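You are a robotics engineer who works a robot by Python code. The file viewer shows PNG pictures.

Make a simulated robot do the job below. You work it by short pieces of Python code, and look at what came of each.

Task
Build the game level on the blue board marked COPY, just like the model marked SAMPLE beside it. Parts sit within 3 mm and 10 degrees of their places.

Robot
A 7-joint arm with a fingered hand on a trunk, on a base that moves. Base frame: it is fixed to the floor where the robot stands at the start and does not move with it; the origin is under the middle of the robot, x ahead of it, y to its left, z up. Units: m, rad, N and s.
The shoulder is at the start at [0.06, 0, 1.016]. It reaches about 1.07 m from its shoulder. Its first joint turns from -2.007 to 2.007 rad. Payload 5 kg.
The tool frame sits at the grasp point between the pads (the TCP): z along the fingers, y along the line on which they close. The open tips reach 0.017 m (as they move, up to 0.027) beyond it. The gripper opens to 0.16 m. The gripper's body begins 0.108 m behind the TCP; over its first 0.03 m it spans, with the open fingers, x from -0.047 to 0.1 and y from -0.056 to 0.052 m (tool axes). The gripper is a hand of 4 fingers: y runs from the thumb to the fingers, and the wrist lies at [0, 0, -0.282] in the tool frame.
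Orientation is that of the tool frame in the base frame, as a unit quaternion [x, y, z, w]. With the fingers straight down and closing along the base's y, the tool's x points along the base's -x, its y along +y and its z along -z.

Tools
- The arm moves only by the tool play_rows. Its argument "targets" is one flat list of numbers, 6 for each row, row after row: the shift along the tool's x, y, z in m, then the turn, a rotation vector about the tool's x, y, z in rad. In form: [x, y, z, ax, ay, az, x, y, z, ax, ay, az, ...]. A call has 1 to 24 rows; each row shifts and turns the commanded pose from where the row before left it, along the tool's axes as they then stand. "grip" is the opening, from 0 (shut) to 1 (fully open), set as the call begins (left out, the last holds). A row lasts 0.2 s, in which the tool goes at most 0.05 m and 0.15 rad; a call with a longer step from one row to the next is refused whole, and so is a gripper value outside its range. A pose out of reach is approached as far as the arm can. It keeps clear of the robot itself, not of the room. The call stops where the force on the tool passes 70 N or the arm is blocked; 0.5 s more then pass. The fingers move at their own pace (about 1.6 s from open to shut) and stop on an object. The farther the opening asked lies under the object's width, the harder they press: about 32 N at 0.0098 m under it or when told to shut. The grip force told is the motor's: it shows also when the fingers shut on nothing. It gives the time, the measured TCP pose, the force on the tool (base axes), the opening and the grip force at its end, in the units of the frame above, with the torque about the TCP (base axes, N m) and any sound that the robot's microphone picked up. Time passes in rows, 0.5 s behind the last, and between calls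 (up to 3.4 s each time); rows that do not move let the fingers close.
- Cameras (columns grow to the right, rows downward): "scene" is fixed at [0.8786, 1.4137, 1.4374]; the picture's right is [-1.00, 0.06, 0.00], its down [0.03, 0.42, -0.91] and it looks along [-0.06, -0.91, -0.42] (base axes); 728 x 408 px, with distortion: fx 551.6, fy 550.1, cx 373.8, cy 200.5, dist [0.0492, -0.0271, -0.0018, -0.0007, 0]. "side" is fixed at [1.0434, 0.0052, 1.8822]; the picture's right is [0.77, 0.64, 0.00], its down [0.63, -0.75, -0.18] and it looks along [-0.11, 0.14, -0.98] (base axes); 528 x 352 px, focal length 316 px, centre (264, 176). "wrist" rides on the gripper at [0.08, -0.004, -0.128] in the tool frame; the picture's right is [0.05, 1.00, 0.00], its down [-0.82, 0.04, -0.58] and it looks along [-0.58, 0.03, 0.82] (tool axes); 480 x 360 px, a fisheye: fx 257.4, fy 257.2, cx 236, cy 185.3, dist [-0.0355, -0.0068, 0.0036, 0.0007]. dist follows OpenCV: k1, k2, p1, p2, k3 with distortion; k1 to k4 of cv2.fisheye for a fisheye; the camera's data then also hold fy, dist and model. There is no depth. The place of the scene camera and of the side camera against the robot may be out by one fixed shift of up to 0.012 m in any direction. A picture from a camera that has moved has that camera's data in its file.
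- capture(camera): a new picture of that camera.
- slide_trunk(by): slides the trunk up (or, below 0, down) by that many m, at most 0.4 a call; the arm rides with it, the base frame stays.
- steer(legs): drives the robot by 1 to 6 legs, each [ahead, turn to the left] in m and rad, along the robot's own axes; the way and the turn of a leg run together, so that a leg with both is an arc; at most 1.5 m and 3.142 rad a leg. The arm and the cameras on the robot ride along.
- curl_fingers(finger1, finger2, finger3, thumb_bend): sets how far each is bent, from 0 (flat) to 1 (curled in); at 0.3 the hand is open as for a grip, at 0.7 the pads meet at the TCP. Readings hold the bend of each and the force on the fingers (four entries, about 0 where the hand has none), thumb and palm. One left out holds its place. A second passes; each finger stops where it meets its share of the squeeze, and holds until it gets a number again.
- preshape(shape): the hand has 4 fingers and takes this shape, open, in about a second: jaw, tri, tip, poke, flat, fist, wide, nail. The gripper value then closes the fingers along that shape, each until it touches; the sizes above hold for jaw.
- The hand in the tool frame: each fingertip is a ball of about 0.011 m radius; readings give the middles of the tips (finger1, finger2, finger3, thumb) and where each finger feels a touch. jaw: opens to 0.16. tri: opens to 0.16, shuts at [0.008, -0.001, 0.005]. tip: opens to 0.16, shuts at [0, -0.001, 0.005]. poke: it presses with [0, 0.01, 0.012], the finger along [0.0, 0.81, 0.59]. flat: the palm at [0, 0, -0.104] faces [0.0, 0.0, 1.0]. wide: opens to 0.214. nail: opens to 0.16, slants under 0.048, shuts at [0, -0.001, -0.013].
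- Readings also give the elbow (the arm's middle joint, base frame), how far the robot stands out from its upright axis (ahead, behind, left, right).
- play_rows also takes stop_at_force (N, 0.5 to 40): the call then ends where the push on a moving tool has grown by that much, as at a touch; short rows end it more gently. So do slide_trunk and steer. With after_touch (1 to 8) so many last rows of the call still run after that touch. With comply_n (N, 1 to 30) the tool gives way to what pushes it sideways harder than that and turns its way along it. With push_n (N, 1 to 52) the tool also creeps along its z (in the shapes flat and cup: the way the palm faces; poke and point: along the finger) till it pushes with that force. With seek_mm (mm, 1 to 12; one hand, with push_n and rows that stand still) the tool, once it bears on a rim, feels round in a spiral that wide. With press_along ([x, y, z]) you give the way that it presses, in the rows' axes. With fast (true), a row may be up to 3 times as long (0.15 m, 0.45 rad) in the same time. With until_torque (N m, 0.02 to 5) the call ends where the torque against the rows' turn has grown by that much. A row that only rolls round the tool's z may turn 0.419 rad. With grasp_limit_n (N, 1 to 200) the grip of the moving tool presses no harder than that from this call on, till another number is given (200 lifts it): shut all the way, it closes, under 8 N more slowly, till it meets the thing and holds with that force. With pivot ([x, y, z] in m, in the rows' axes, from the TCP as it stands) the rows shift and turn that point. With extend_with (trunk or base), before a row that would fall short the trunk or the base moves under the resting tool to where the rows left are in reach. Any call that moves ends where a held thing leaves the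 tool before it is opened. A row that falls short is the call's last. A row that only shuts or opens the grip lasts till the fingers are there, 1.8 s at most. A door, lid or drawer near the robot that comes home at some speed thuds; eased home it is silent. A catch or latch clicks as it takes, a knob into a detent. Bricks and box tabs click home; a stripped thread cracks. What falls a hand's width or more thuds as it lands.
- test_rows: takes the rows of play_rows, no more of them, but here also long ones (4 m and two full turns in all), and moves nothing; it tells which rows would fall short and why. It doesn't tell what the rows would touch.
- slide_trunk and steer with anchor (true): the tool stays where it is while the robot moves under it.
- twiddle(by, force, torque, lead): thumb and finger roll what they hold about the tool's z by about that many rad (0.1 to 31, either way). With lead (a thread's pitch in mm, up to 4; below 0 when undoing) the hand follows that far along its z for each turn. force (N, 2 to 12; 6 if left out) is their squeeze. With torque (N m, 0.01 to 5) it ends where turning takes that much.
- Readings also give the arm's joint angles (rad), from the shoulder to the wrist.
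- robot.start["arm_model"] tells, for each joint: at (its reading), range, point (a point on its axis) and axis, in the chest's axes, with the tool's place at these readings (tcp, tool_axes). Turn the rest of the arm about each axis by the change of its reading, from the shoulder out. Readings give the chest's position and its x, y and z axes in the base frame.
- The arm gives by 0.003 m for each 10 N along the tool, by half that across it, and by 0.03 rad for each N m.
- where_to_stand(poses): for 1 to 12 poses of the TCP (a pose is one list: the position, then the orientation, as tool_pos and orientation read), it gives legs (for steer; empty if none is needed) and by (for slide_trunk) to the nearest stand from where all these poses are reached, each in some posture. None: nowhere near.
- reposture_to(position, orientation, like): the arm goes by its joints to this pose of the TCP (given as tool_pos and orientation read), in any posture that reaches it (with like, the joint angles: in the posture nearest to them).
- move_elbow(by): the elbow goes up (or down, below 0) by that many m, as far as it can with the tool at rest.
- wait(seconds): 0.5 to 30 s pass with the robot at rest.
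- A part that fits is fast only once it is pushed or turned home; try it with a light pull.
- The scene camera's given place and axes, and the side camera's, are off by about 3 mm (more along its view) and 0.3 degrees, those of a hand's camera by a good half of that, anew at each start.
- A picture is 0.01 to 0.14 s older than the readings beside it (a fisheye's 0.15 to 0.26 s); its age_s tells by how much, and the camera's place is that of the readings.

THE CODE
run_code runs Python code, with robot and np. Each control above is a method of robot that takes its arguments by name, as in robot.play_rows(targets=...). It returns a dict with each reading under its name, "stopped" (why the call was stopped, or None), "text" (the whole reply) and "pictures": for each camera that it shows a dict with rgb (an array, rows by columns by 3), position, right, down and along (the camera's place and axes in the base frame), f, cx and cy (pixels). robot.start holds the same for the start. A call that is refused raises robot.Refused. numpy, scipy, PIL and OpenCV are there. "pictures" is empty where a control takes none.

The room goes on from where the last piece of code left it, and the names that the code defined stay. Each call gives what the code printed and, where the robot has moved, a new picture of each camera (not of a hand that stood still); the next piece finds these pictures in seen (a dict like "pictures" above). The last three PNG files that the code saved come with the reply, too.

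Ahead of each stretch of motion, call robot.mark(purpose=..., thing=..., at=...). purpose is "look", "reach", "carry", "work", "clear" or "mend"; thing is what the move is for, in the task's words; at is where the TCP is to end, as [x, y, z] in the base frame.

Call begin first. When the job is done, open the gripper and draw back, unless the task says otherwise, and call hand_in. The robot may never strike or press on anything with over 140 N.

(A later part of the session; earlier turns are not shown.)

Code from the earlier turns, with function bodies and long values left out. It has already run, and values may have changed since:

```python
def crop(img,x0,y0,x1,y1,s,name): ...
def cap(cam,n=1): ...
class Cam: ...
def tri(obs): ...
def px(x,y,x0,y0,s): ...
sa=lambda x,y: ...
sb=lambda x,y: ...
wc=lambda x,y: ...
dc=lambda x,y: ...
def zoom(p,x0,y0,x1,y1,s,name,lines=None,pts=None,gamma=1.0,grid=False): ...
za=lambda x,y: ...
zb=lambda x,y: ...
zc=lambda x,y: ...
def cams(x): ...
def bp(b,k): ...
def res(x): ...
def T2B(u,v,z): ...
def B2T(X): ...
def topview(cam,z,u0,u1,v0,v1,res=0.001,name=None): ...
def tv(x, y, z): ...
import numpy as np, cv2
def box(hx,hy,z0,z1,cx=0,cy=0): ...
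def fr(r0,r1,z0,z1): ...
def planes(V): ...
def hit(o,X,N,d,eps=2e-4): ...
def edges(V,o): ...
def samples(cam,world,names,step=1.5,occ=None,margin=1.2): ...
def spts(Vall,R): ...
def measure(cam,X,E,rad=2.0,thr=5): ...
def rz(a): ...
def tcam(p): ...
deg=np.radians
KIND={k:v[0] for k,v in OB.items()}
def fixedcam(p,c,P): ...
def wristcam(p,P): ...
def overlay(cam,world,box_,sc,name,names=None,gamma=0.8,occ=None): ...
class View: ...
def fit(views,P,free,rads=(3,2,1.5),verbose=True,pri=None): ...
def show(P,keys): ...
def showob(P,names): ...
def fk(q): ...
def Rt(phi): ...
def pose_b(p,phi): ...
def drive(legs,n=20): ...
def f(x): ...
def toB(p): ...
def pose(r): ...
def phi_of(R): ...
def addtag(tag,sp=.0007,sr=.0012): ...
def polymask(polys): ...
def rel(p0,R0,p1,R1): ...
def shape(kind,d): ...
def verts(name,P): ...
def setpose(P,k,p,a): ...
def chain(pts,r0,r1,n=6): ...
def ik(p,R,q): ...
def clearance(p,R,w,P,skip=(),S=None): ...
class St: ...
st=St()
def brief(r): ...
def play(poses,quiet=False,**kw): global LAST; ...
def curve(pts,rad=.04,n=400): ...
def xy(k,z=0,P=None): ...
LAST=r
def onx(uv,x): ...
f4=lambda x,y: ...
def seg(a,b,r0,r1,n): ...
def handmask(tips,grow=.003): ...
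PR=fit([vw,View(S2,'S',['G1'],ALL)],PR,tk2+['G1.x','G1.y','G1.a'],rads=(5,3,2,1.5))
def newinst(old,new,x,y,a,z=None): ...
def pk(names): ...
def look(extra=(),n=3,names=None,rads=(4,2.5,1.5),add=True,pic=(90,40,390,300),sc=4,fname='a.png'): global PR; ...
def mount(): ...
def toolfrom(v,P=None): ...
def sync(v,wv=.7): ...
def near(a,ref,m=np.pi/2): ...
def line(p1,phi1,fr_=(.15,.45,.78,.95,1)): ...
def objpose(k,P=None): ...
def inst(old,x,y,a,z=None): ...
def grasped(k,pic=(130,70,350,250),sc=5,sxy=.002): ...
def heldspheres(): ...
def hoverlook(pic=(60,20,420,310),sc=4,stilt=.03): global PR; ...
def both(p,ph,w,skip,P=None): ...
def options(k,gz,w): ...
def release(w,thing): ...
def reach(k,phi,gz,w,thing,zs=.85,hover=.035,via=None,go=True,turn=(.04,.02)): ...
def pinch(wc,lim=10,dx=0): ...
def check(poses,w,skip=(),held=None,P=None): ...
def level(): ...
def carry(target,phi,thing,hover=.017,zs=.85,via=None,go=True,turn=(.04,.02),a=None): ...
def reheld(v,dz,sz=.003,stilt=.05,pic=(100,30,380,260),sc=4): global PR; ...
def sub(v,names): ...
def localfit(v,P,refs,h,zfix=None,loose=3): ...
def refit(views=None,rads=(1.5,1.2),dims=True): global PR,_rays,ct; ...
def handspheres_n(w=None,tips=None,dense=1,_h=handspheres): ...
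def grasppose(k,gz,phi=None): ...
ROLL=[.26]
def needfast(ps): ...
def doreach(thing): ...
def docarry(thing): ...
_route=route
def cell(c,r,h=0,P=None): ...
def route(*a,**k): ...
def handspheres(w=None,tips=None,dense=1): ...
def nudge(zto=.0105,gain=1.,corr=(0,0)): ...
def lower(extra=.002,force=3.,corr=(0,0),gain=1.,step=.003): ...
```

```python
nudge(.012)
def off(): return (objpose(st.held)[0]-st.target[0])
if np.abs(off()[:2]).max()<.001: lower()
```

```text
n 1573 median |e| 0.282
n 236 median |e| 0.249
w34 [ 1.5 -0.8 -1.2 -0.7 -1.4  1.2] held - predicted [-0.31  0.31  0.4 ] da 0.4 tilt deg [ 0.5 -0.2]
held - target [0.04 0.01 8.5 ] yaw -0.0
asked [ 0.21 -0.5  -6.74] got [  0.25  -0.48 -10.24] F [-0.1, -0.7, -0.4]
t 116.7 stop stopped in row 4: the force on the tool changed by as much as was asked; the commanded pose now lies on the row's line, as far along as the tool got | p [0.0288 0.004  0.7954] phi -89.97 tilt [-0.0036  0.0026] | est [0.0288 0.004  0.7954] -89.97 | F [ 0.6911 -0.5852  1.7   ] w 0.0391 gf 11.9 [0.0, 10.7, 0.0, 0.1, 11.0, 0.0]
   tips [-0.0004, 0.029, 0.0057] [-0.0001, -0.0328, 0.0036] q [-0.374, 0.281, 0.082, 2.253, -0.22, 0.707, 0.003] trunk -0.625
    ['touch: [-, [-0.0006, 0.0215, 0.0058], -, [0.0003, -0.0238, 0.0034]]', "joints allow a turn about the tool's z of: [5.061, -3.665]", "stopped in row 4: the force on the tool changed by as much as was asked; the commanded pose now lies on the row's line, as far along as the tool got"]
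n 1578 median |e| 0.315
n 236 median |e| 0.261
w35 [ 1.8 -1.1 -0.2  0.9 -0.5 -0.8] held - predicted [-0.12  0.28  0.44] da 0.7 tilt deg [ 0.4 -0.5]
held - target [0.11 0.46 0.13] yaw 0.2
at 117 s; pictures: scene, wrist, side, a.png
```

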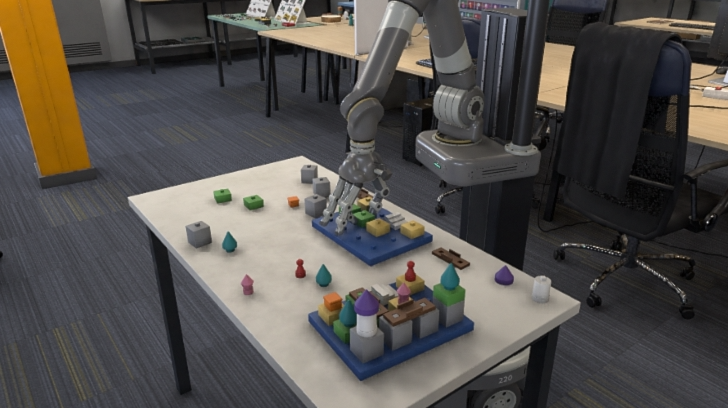

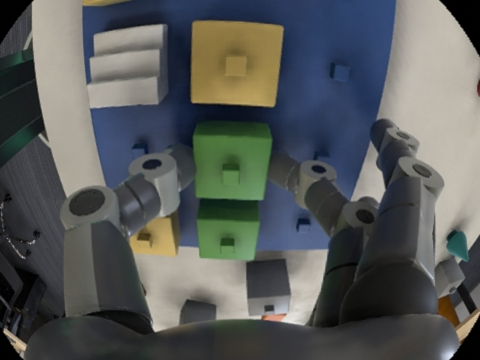

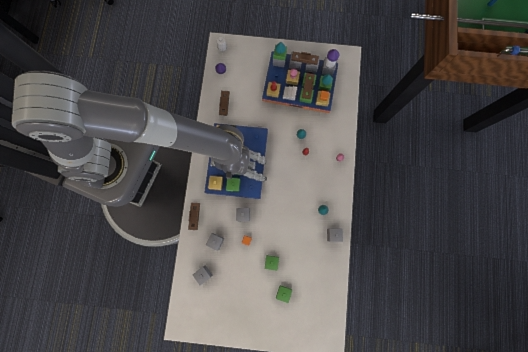

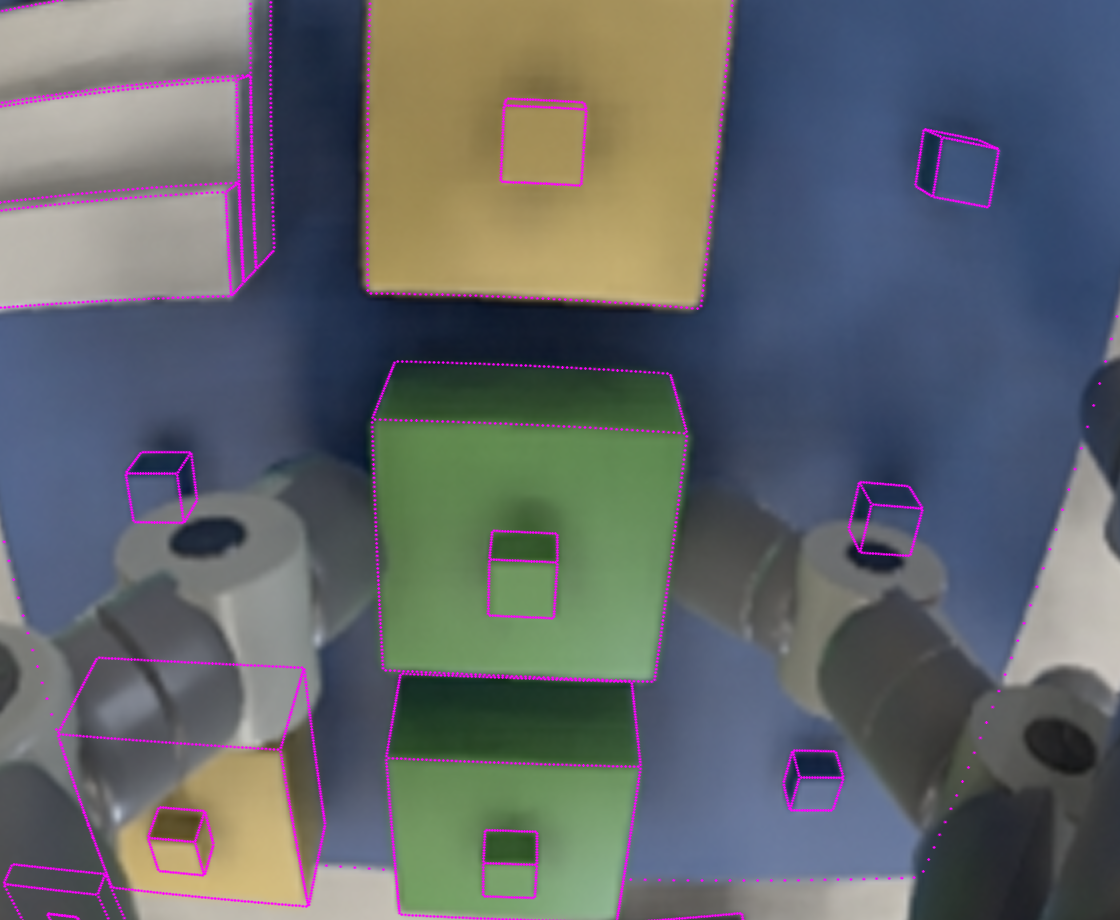

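```python
def route(*a,**k):
    for ROLL[0] in (.145,.18,.22,.26,.3):
        ps=_route(*a,**k)
        if len(ps)<=22: break
    return ps+[ps[-1]]*2
release(.058,'green block')
k='G3'; ph=near(PR[k+'.a'],deg(-92)); g=xy(k,.85)
ps=route([np.r_[st.p[:2],.86],g],ph,turn=(.05,.03),v0=.006)[:-2]; check(ps,.058)
robot.mark(purpose='reach',thing='green block',at=toB(xy(k,.78))); level(); play(ps)
print(clearance(st.p,Rt(st.phi),.16,PR))
LAST=robot.preshape(shape='nail'); brief(LAST); print(LAST['fingertips'])
ps=line(xy(k,.815),ph,fr_=(.04,.12,.25,.42,.6,.78,.92,1,1))
r=play(ps,w=.021); print(r['fingertips'],r['bend'])
v=look(pk([k]),pic=(100,60,380,290),sc=5); sync(v)
```

```text
t 118.2 stop None | p [0.0287 0.0041 0.7951] phi -89.97 tilt [-0.0009  0.0018] | est [0.0291 0.0036 0.795 ] -89.95 | F [-0.3062 -0.2761  0.6   ] w 0.0576 gf 0.0 [0.1, 0.1, 0.0, 0.0, 0.0, 0.0]
   tips [0.0009, 0.0399, 0.0062] [0.0002, -0.0405, 0.0041] q [-0.374, 0.281, 0.082, 2.255, -0.218, 0.705, 0.003] trunk -0.625
    ['mean force: [0.25, -0.04, 0.59]', "joints allow a turn about the tool's z of: [5.061, -3.665]"]
idle [0.0295, 0.1225, -0.013]
14 rows; clear mm: 7:G2_33 10:G2_33 24 39 36 35 39 30 30 45 61 57 57 59
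t 121.5 stop None | p [0.3436 0.1659 0.8479] phi -91.91 tilt [-0.0026 -0.0036] | est [0.3437 0.165  0.8494] -92.13 | F [-0.3334 -0.1374  0.4   ] w 0.0576 gf 0.2 [0.1, 0.0, 0.0, 0.0, 0.0, 0.0]
   tips [0.0009, 0.0399, 0.0062] [0.0002, -0.0405, 0.0041] q [0.086, 0.628, -0.059, 1.504, -0.288, 1.185, -0.74] trunk -0.625
    ["joints allow a turn about the tool's z of: [5.411, -2.618]"]
(np.float64(0.07131664153146944), 'chest', np.int64(74))
t 122.4 stop None | p [0.3439 0.1663 0.8474] phi -91.91 tilt [-0.0008 -0.0072] | est [0.3437 0.165  0.8494] -92.13 | F [0.6395 0.4135 0.8   ] w 0.1593 gf 0.1 [0.1, 0.1, 0.1, 0.0, 0.0, 0.1]
   tips [-0.0002, 0.0893, 0.0063] [-0.0006, -0.0895, 0.005] q [0.084, 0.628, -0.061, 1.504, -0.286, 1.182, -0.738] trunk -0.625
[[0.0293, 0.1249, -0.0146], [-0.0002, 0.0893, 0.0063], [-0.0302, 0.122, -0.0118], [-0.0006, -0.0895, 0.005]]
t 124.7 stop None | p [0.3429 0.1658 0.8156] phi -91.91 tilt [-0.0008 -0.0072] | est [0.3438 0.1646 0.815 ] -92.13 | F [ 0.6897 -0.9457  0.2   ] w 0.0368 gf 0.1 [0.0, 0.0, 0.0, 0.1, 0.1, 0.0]
   tips [0.0006, 0.0228, -0.0121] [0.0002, -0.0309, -0.015] q [0.087, 0.67, -0.056, 1.525, -0.262, 1.107, -0.712] trunk -0.625
    ["joints allow a turn about the tool's z of: [5.236, -2.618]"]
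[[0.0293, 0.1249, -0.0146], [0.0006, 0.0228, -0.0121], [-0.0289, 0.1213, -0.0109], [0.0002, -0.0309, -0.015]] [0.01, 0.7, 0.04, 0.5]
n 903 median |e| 0.251
w36 [ 0.2 -0.   0.2  1.2 -1.3 -1.5]
at 125 s; pictures: scene, wrist, side, a.png
```

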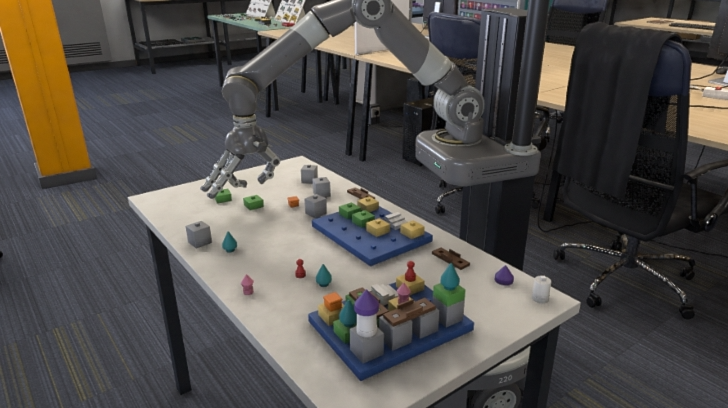

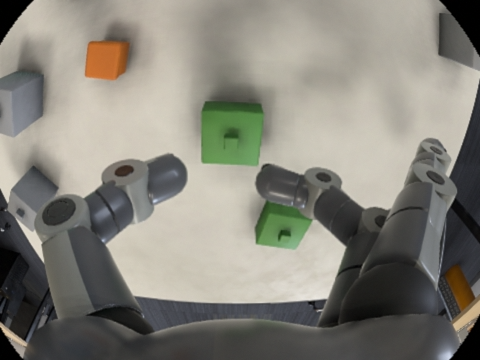

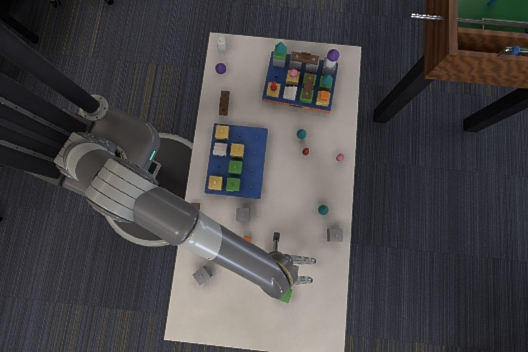

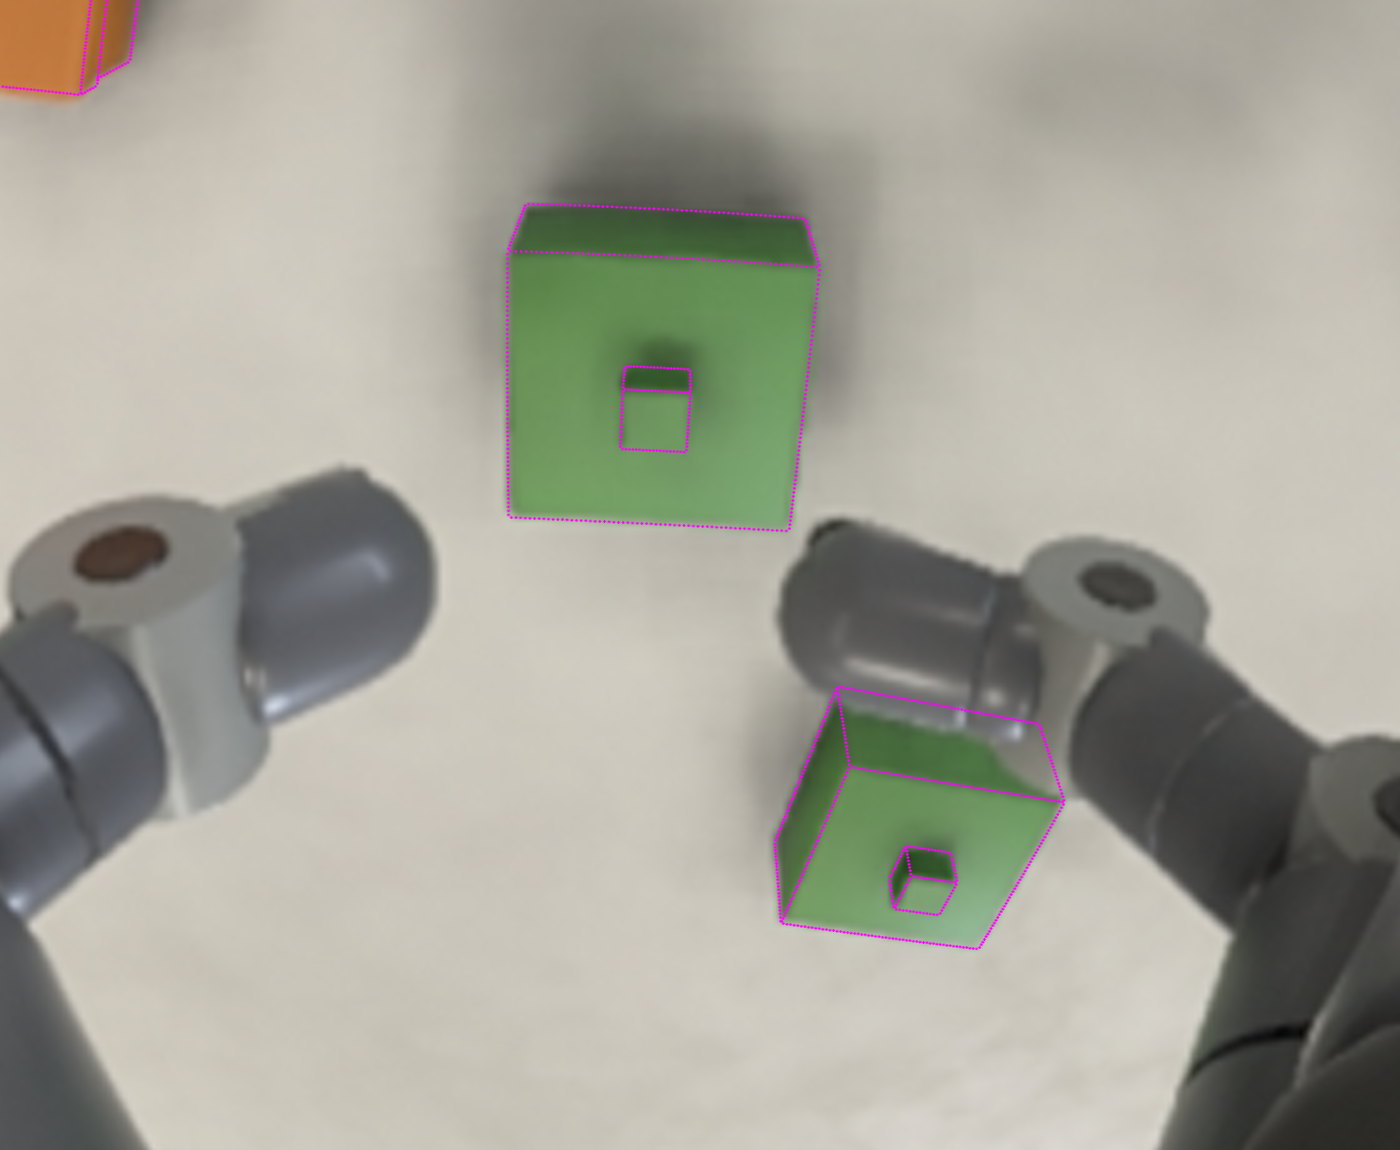

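```python
ph=near(PR[k+'.a'],st.phi); g=xy(k,.786)-Rt(ph)@[.0003,-.001,0]
r=play(line(g,ph,fr_=(.08,.25,.48,.7,.88,1,1,1))); print(r['fingertips'],r['bend'])
v=look(pk([k]),pic=(130,90,350,260),sc=6); sync(v); pt,Rv=toolfrom(v); print('stud base in tool',Rv.T@(xy(k,.774)-pt))
S3=cap('scene',2); zoom(S3,195,130,300,220,10,'b.png',gamma=.8);
```

```text
t 126.5 stop None | p [0.3427 0.1666 0.7856] phi -92.58 tilt [ 0.     -0.0045] | est [0.344  0.1654 0.786 ] -92.44 | F [-0.03   -0.5823  0.4   ] w 0.0212 gf 0.0 [0.1, 0.2, 0.0, 0.0, 0.1, 0.0]
   tips [-0.0002, 0.0203, -0.0121] [-0.0001, -0.0231, -0.0137] q [0.089, 0.71, -0.054, 1.539, -0.241, 1.042, -0.686] trunk -0.625
    ['mean force: [0.1, 0.44, 0.06]', "joints allow a turn about the tool's z of: [5.236, -2.618]"]
[[0.0292, 0.1233, -0.0119], [-0.0002, 0.0203, -0.0121], [-0.0296, 0.1246, -0.014], [-0.0001, -0.0231, -0.0137]] [0.02, 0.7, 0.02, 0.55]
n 779 median |e| 0.264
w37 [ 0.9 -1.  -0.1  0.2 -0.2  0.5]
stud base in tool [-0.0002 -0.0007  0.0116]
at 127 s; pictures: scene, wrist, side, a.png, b.png
```

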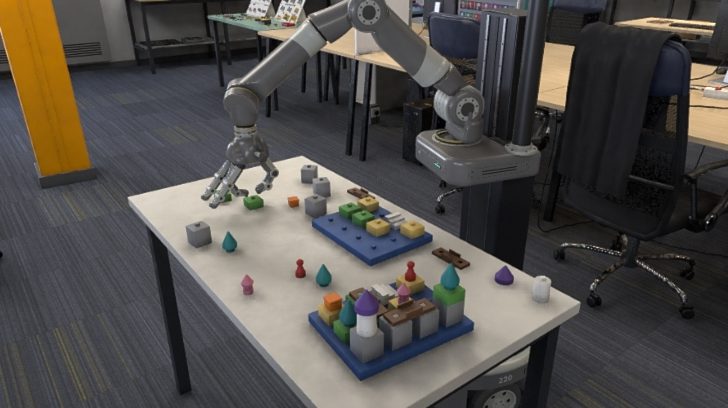

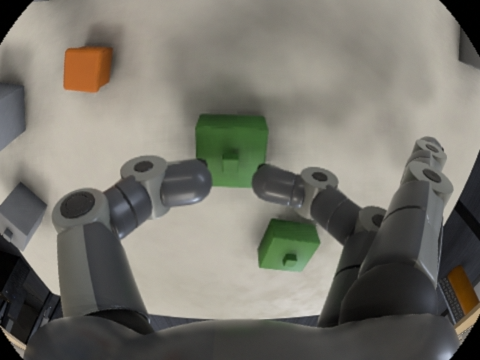

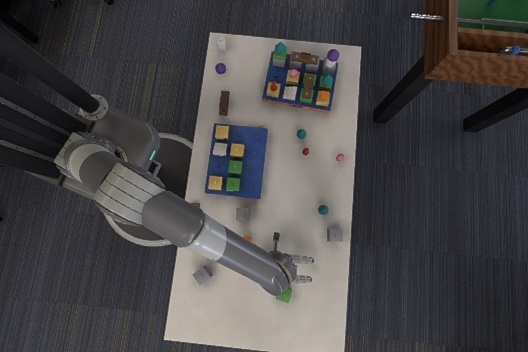

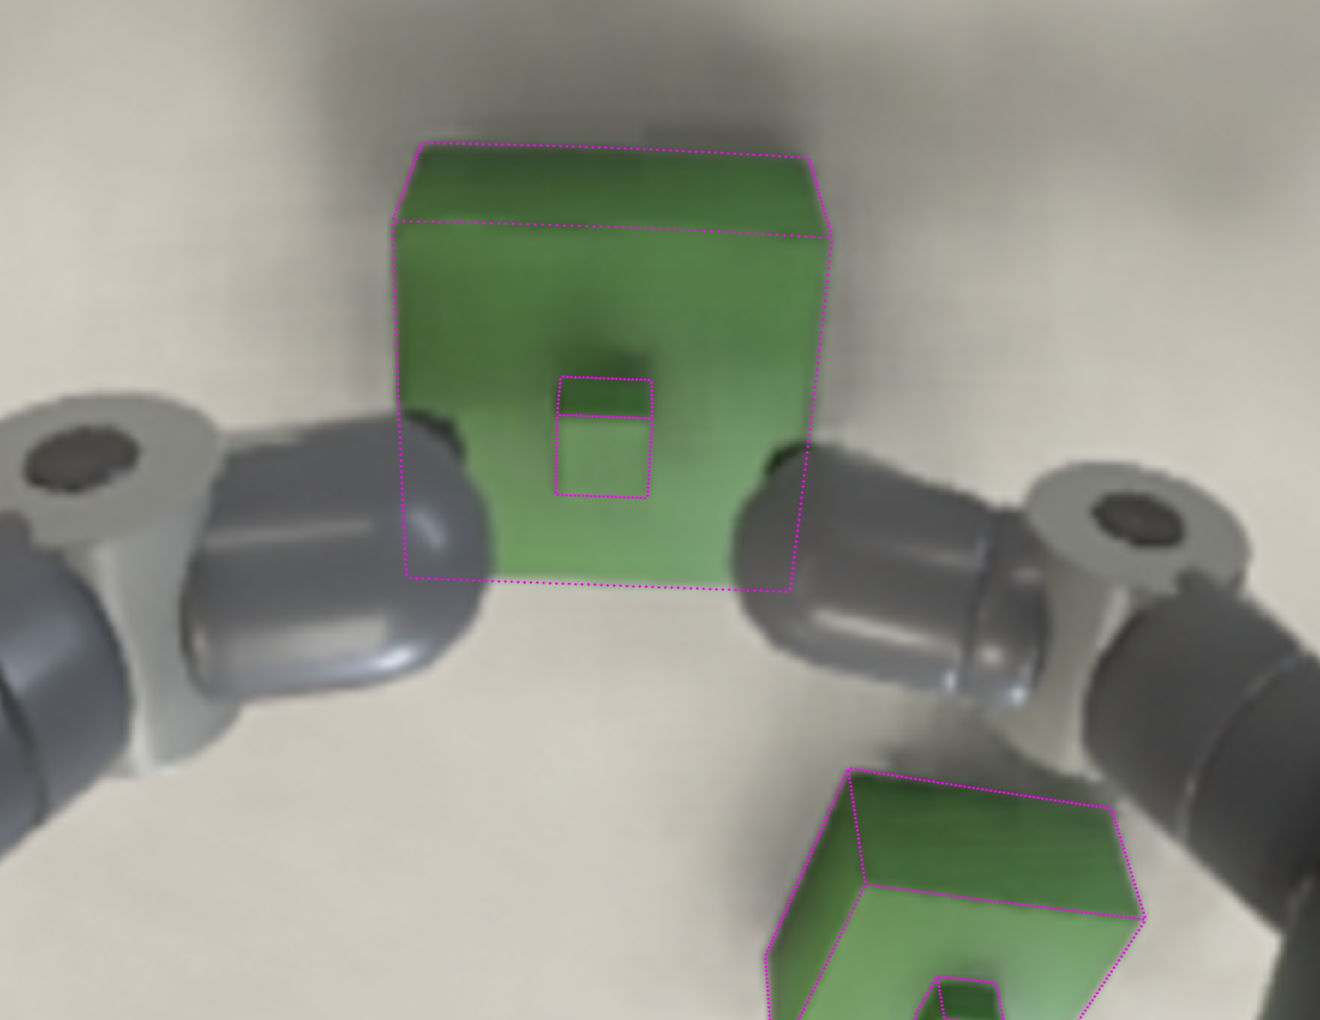

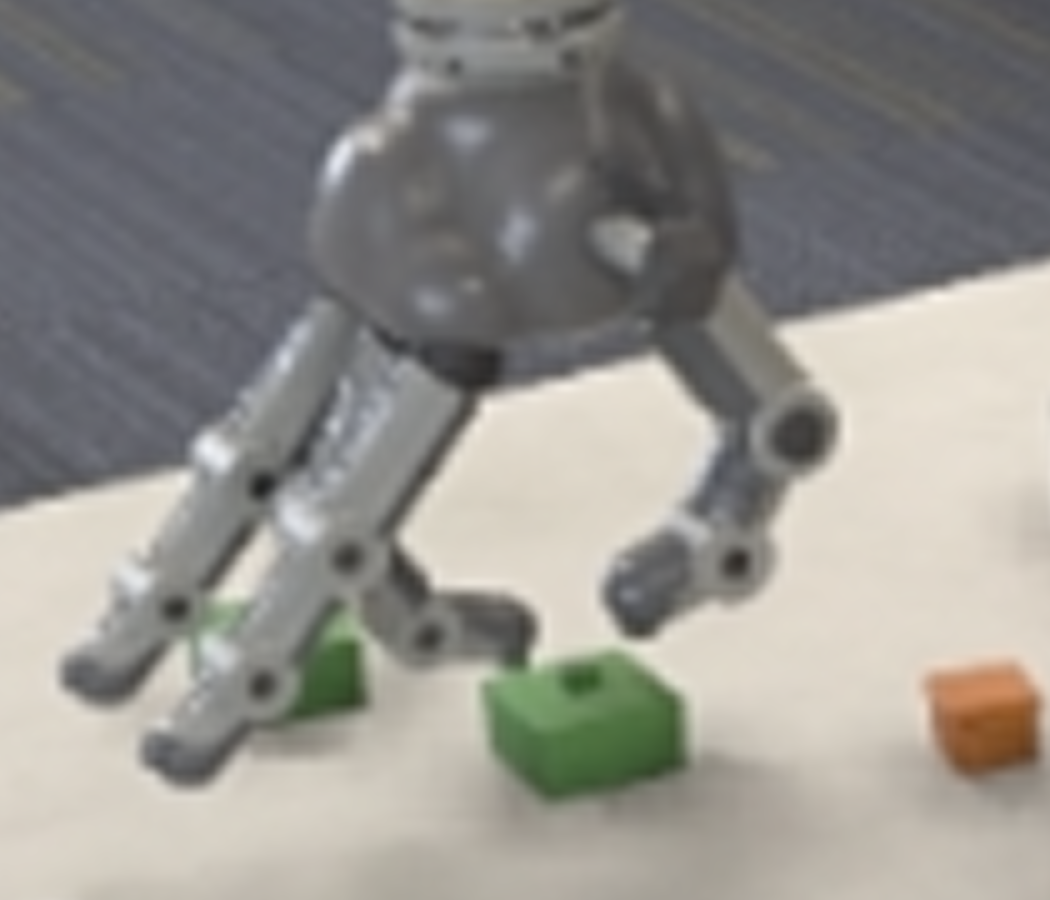

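```python
p=st.p+Rt(st.phi)@[-.0002,.0005,0]
r=play([(p-[0,0,z],st.phi) for z in (.003,.006,.009,.012)],stop_at_force=2)
r=play([(st.p,st.phi)]*8,w=0,grasp_limit_n=6,push_n=3); print(r['fingertips'],r['bend'])
grasped(k,pic=(130,90,350,260),sc=6)
S3=cap('scene',2); zoom(S3,195,130,300,220,10,'b.png',gamma=.8);
```

```text
t 127.7 stop None | p [0.3448 0.1662 0.7737] phi -92.58 tilt [ 0.     -0.0045] | est [0.3438 0.1658 0.7737] -92.46 | F [ 0.4178  0.4421 -0.4   ] w 0.0212 gf 0.0 [0.0, 0.0, 0.0, 0.0, 0.1, 0.0]
   tips [-0.0002, 0.0203, -0.0121] [-0.0001, -0.0231, -0.0137] q [0.091, 0.728, -0.052, 1.541, -0.234, 1.019, -0.681] trunk -0.625
    ["joints allow a turn about the tool's z of: [5.236, -2.793]"]
t 130.6 stop None | p [0.3449 0.1665 0.774 ] phi -92.58 tilt [ 0.0018 -0.0036] | est [0.3449 0.1665 0.774 ] -92.58 | F [-0.6925  0.2246  1.8   ] w 0.0032 gf 6.1 [0.0, 5.1, 0.1, 0.1, 5.0, 0.0]
   tips [0.0002, 0.0102, -0.0121] [-0.0002, -0.0165, -0.0143] q [0.091, 0.728, -0.052, 1.541, -0.234, 1.019, -0.681] trunk -0.625
    ['mean force: [-0.4, -0.07, 3.04]', 'touch: [-, [0.0012, 0.0022, -0.0041], -, [0.0014, -0.0073, -0.004]]', "joints allow a turn about the tool's z of: [5.236, -2.793]"]
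[[0.0297, 0.1088, 0.0001], [0.0002, 0.0102, -0.0121], [-0.0296, 0.1057, 0.0008], [-0.0002, -0.0165, -0.0143]] [0.15, 0.74, 0.16, 0.86]
n 680 median |e| 0.27
w38 [ 0.2 -0.7 -0.6  2.   0.3  0.2]
moved by pinch [ 0.1169 -0.9417] -0.3 deg in tool [ 0.8555 -1.6858 24.737 ] da 90.1
at 131 s; pictures: scene, wrist, side, a.png, b.png
```

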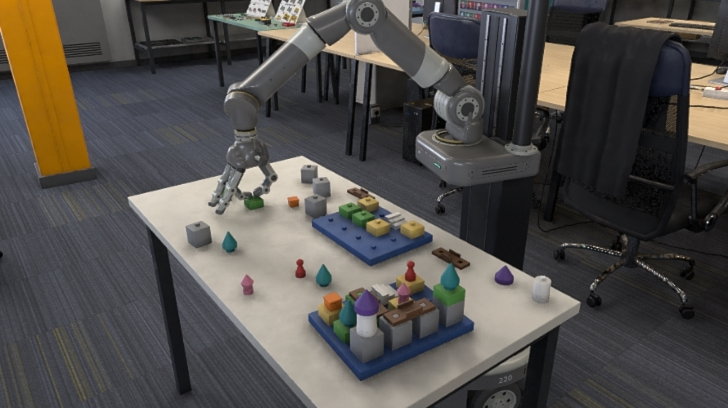

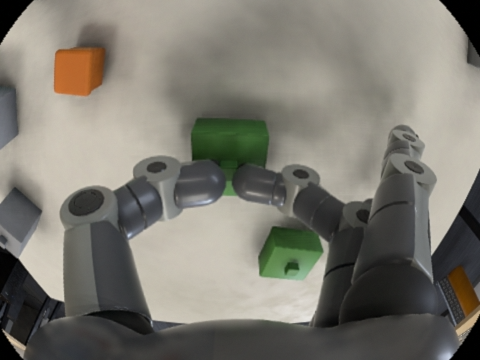

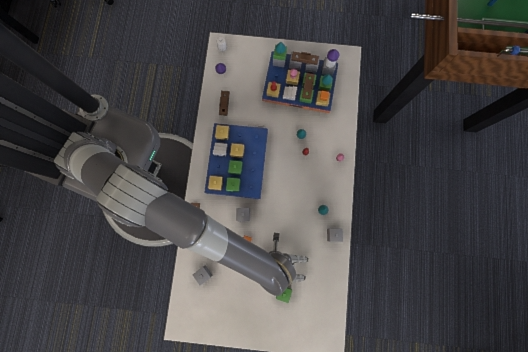

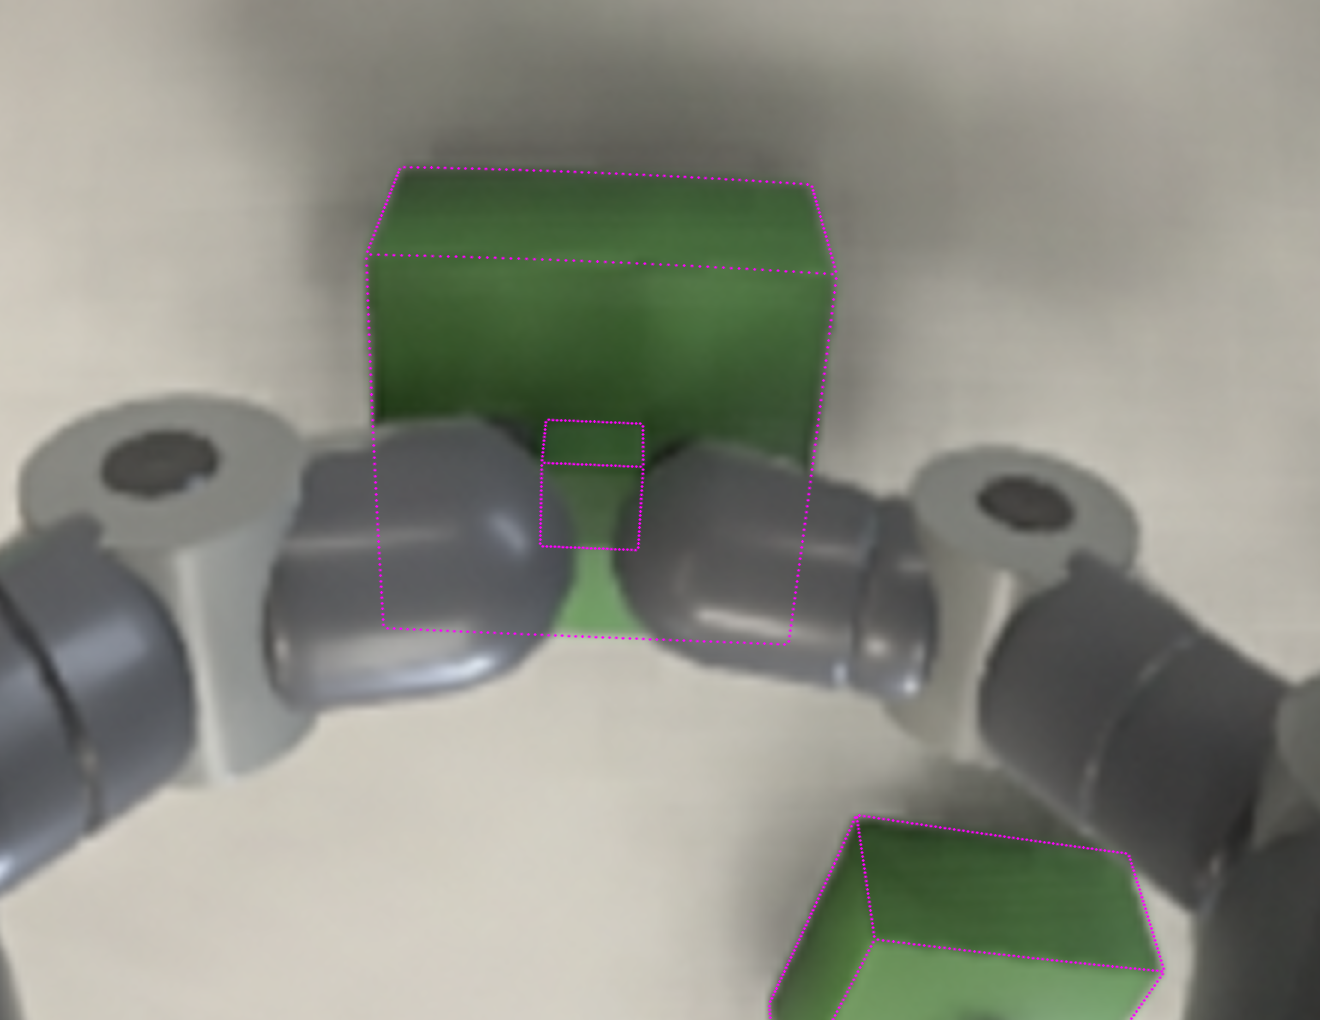

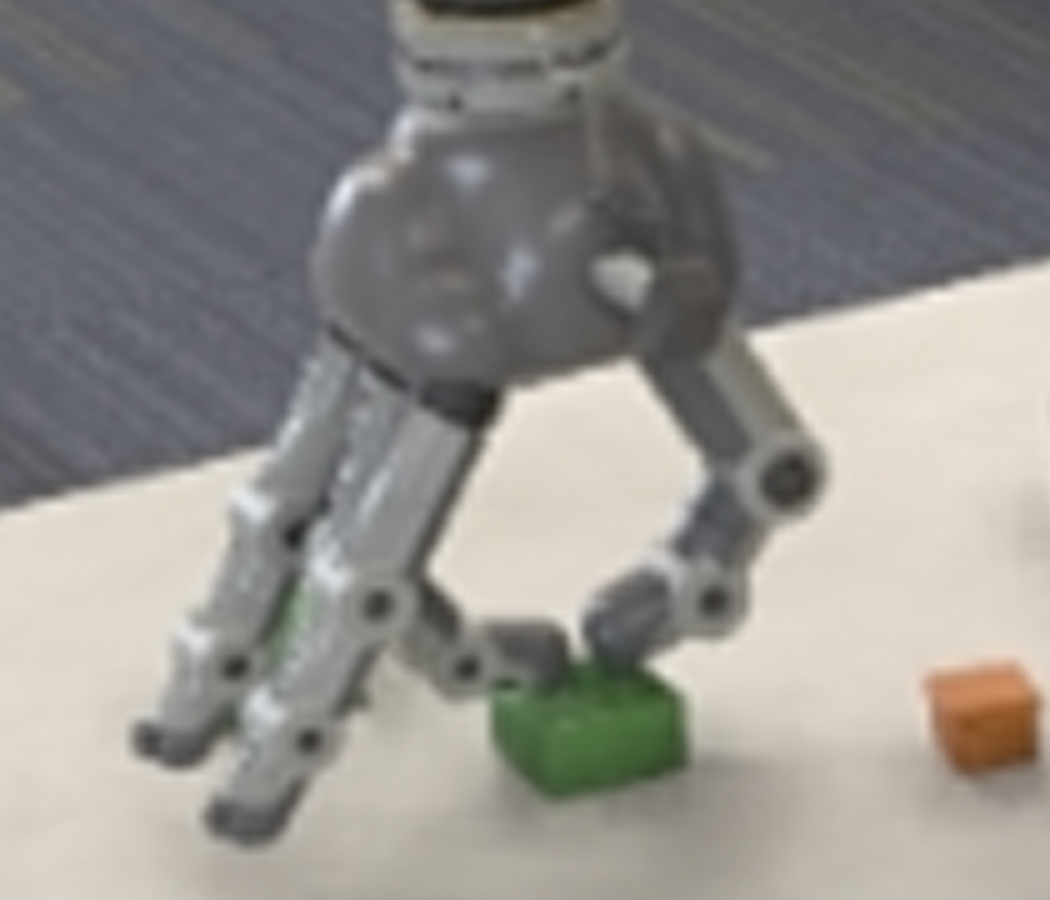

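```python
_hs2=handspheres
def handspheres(w=None,tips=None,dense=1):
    if tips is None and LAST['shape']=='nail' and w<.04: tips=[(.03,.124,-.0145),(0,w/2+.010,-.012),(-.03,.124,-.0145),(0,-w/2-.0125,-.014)]
    S=_hs2(w,tips,dense)
    if tips is not None and tips[1][2]<-.005:
        f=np.array(tips[1],float); t=np.array(tips[3],float); d=dense
        dip=f+.026*np.array([0,.975,-.22]); pip=np.array([0,.057,-.052]); ip=t+.025*np.array([0,-.93,-.37]); mp=np.array([0,-.067,-.055])
        S[:28*d]=np.concatenate([seg(f,dip,.011,.0115,4*d),seg(dip,pip,.0135,.015,5*d),seg(pip,(0,.035,-.11),.015,.014,5*d),seg(t,ip,.011,.0125,4*d),seg(ip,mp,.016,.018,5*d),seg(mp,(0,-.04,-.115),.018,.016,5*d)])
    return S
robot.mark(purpose='carry',thing='green block',at=toB(cell(2,0)+[0,0,.025]))
p=st.p.copy(); r=play([(p+[0,0,z],st.phi) for z in (.004,.010,.016,.016,.016)]); print(r['fingertips'])
st.target=(xy(st.held,PR['zt']),PR[st.held+'.a']); st.v=hoverlook(pic=(130,90,350,260),sc=6)
```

```text
t 131.7 stop None | p [0.3437 0.1662 0.7895] phi -92.58 tilt [ 0.     -0.0045] | est [0.3447 0.1659 0.7904] -92.52 | F [ 0.0272 -0.1388  0.5   ] w 0.0017 gf 6.1 [0.0, 4.8, 0.0, 0.0, 4.7, 0.1]
   tips [0.0002, 0.0102, -0.0121] [-0.0002, -0.0156, -0.0134] q [0.089, 0.707, -0.054, 1.536, -0.244, 1.051, -0.689] trunk -0.625
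    ['mean force: [-0.06, 0.34, 0.2]', 'touch: [-, [0.0013, 0.0033, -0.0017], -, [0.0015, -0.0078, -0.0022]]', "joints allow a turn about the tool's z of: [5.236, -2.618]"]
[[0.0297, 0.1088, 0.0001], [0.0002, 0.0102, -0.0121], [-0.03, 0.1025, 0.0018], [-0.0002, -0.0156, -0.0134]]
n 617 median |e| 0.221
n 143 median |e| 0.222
w39 [ 1.4 -1.4  0.4  2.  -0.2 -0.8] held - predicted [-0.14  1.11 -0.59] da -0.1 tilt deg [2.1 0.1]
held - target [-0.17  1.07 14.38] yaw -0.1
at 132 s; pictures: scene, wrist, side, a.png
```

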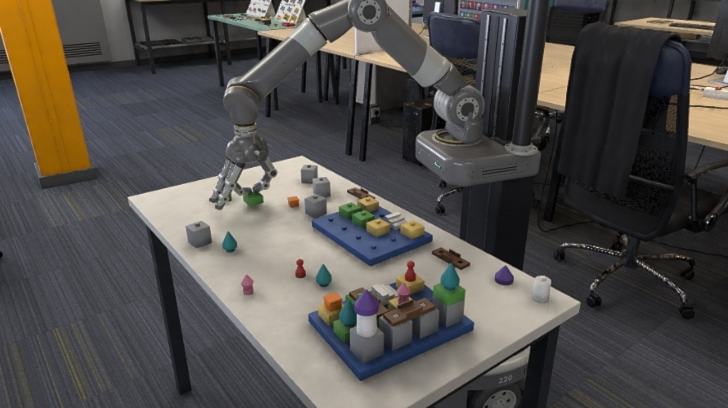

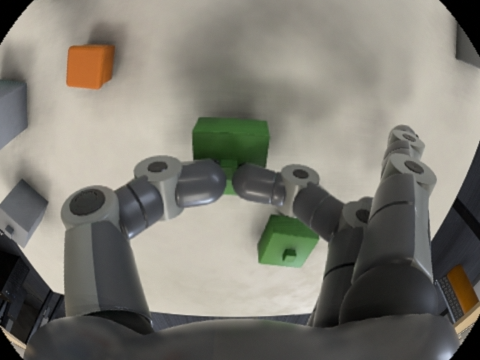

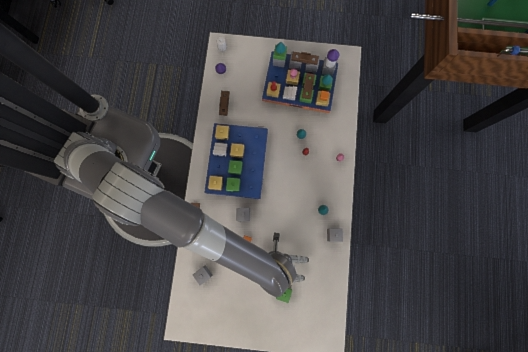

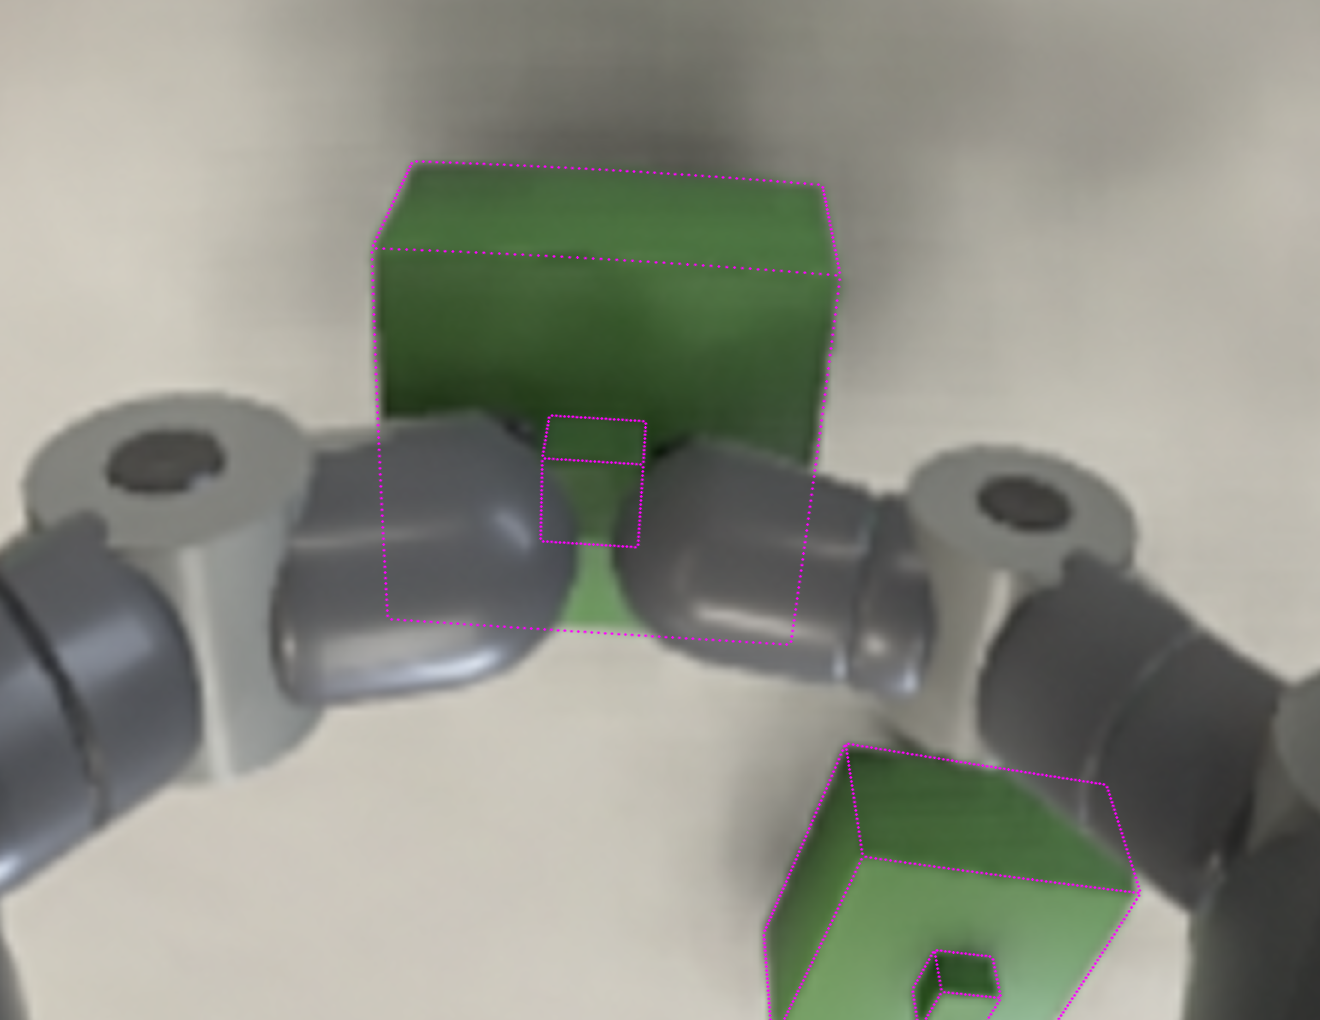

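```python
def adopt():
    v=st.v; p,R=objpose(st.held); c=v.cam(PR); st.inc=(c.R.T@(p-c.pos),c.R.T@R); pt,Rv=toolfrom(v); st.int=Rv.T@(p-pt); st.da=PR[st.held+'.a']-st.phi
adopt(); print(st.int)
a=near(PR['copy.a'],deg(-90)+st.da); ph=a-st.da; t=cell(2,0); g=t-Rt(ph)@st.int; st.target=(t,a); st.g=g
ps=route([np.r_[st.p[:2],.85],np.r_[g[:2],.85],g+[0,0,.014]],ph,v0=.005,v1=.004,vmax=.034,acc=.005); check(ps,.003,skip=(st.held,),held=heldspheres()); st.ps=ps
S_=handspheres(tips=[(.03,.097,.005),LAST['fingertips'][1],(-.03,.097,.005),LAST['fingertips'][3]]); print(clearance(g,Rt(ph),0,PR,(st.held,),S_))
if st.worst>.002: docarry('green block')
```

```text
[ 0.001  -0.0006  0.0253]
21 rows; clear mm: 41 44 52 66 64 55 38 24 19 21 20 22 21 21 21 22 18 12:G1b_4 8:G1b_4 8:G1b_4 8:G1b_4
(np.float64(0.0026325661007346474), 'G2_33', np.int64(29))
t 136.0 stop None | p [ 0.0292 -0.0574  0.8097] phi -90.02 tilt [-0.0081  0.0025] | est [ 0.0302 -0.0585  0.8103] -89.97 | F [-0.0572 -0.4435 -0.3   ] w 0.0013 gf 5.5 [0.1, 4.5, 0.0, 0.0, 4.7, 0.0]
   tips [0.0002, 0.0102, -0.0121] [-0.0002, -0.0156, -0.0134] q [-0.339, 0.127, 0.141, 2.417, -0.208, 0.702, 0.024] trunk -0.625
    ['mean force: [-0.33, -0.05, -0.92]', 'touch: [-, [0.001, 0.004, -0.0021], -, [0.0015, -0.0076, -0.0022]]', "joints allow a turn about the tool's z of: [3.142, -3.142]"]
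idle [0.0297, 0.1088, 0.0001]
n 1663 median |e| 0.31
n 154 median |e| 0.281
w40 [ 0.5 -0.7 -2.3 -0.4 -2.4 -2.2] held - predicted [-0.35  0.43  0.12] da 0.4 tilt deg [ 2.3 -0.5]
held - target [-0.9  -0.19 12.49] yaw 0.3
at 136 s; pictures: scene, wrist, side, a.png
```

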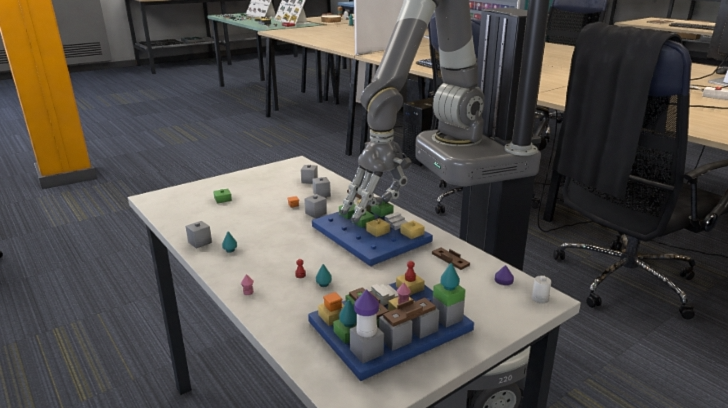

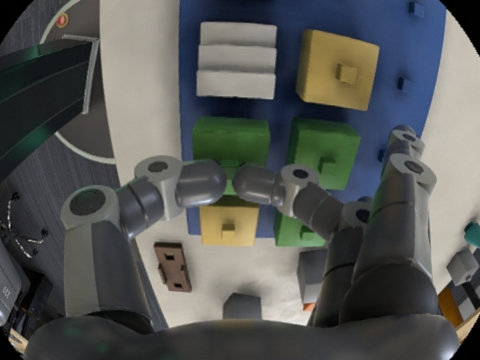

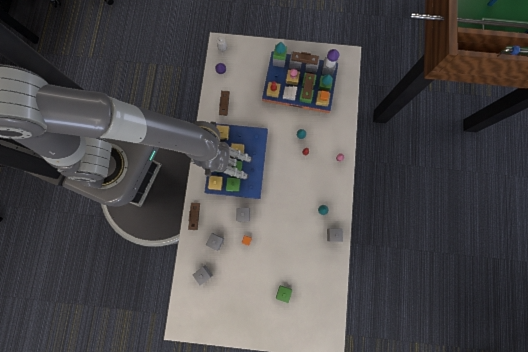

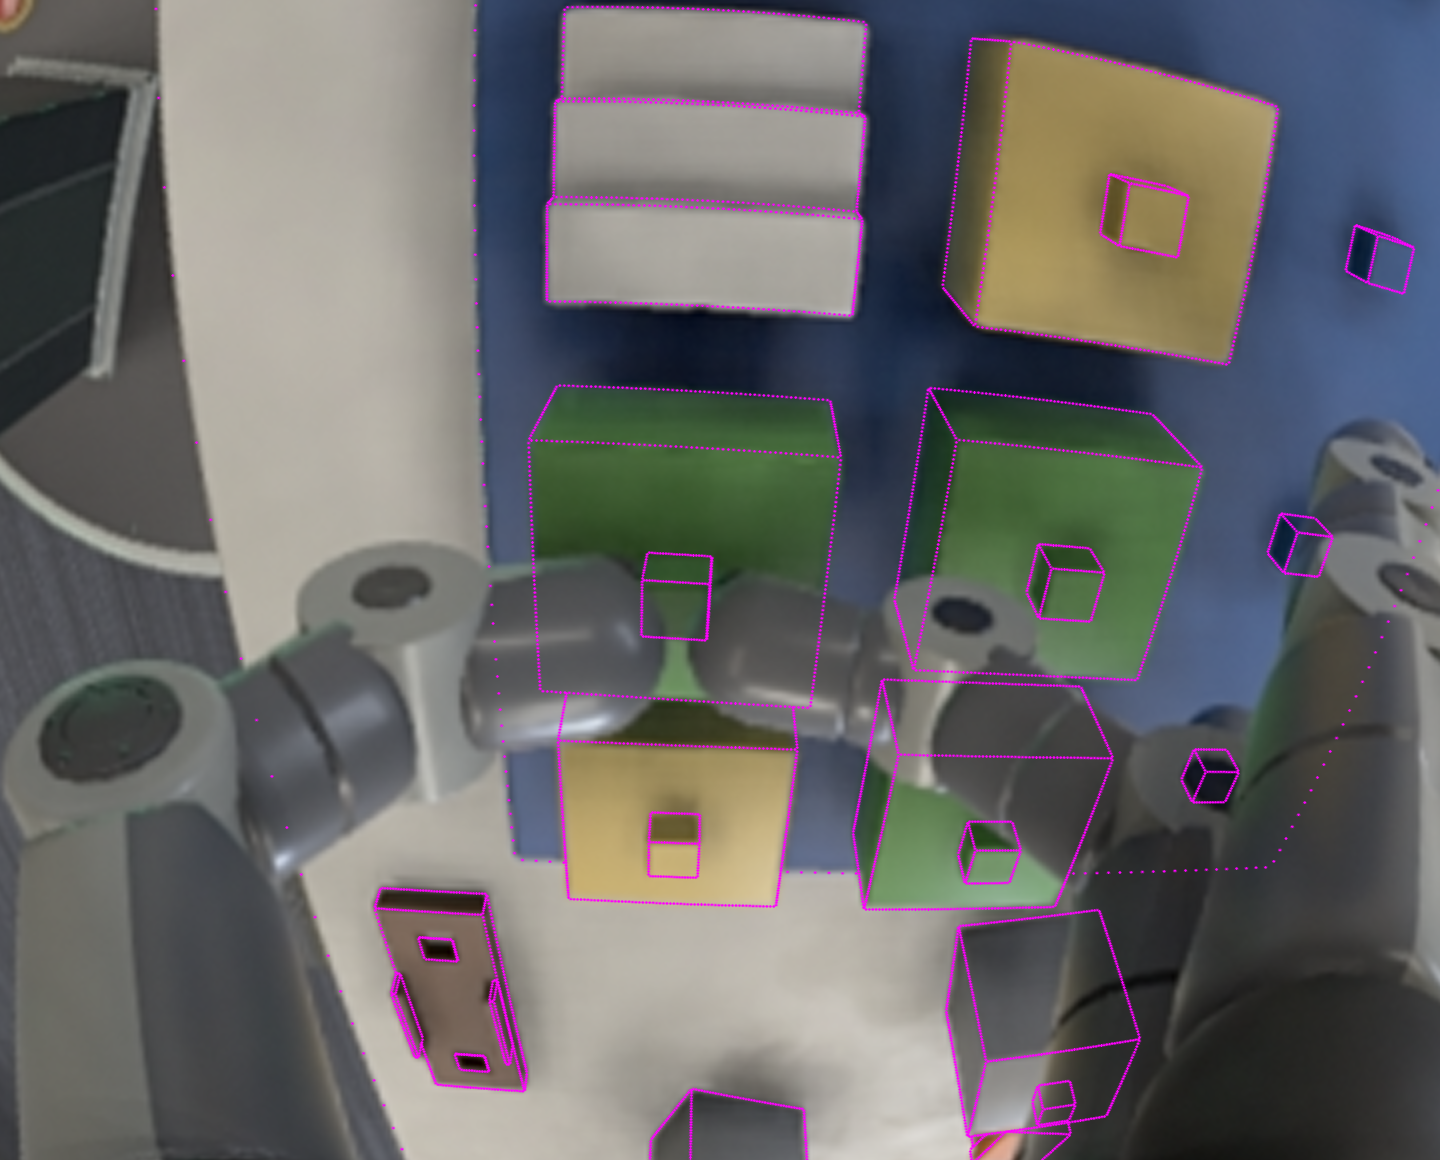

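```python
nudge(.0095)
if np.abs(off()[:2]).max()<.0007: lower(extra=.0015,force=2.5)
```

```text
n 1709 median |e| 0.305
n 150 median |e| 0.215
w41 [ 1.2 -1.5 -1.9  1.2 -1.9  0.7] held - predicted [-0.35  0.35  0.13] da 0.3 tilt deg [ 2.3 -0.7]
held - target [0.06 0.22 9.82] yaw 0.2
asked [ 0.9   0.19 -2.99] got [ 0.96  0.41 -2.67] F [-0.9, 0.4, -1.0]
t 138.6 stop stopped in row 4: the force on the tool changed by as much as was asked; the commanded pose now lies on the row's line, as far along as the tool got | p [ 0.0293 -0.0567  0.7984] phi -90.12 tilt [-0.0081  0.0025] | est [ 0.0293 -0.0567  0.7984] -90.12 | F [-0.0314 -0.9429  0.1   ] w 0.0013 gf 5.8 [0.1, 5.2, 0.1, 0.0, 5.7, 0.0]
   tips [0.0, 0.0097, -0.0109] [0.0004, -0.0152, -0.0131] q [-0.339, 0.161, 0.138, 2.424, -0.204, 0.656, 0.042] trunk -0.625
    ['touch: [-, [0.001, 0.0034, -0.0017], -, [0.0005, -0.0076, -0.0018]]', "joints allow a turn about the tool's z of: [3.142, -3.665]", "stopped in row 4: the force on the tool changed by as much as was asked; the commanded pose now lies on the row's line, as far along as the tool got"]
n 1711 median |e| 0.307
n 146 median |e| 0.171
w42 [ 1.   1.2 -1.9  1.1 -1.5 -1.4] held - predicted [ 0.08 -0.41  0.03] da 0.3 tilt deg [ 0.7 -1.6]
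held - target [ 0.66 -0.07  0.48] yaw 0.3
at 139 s; pictures: scene, wrist, side, a.png
```

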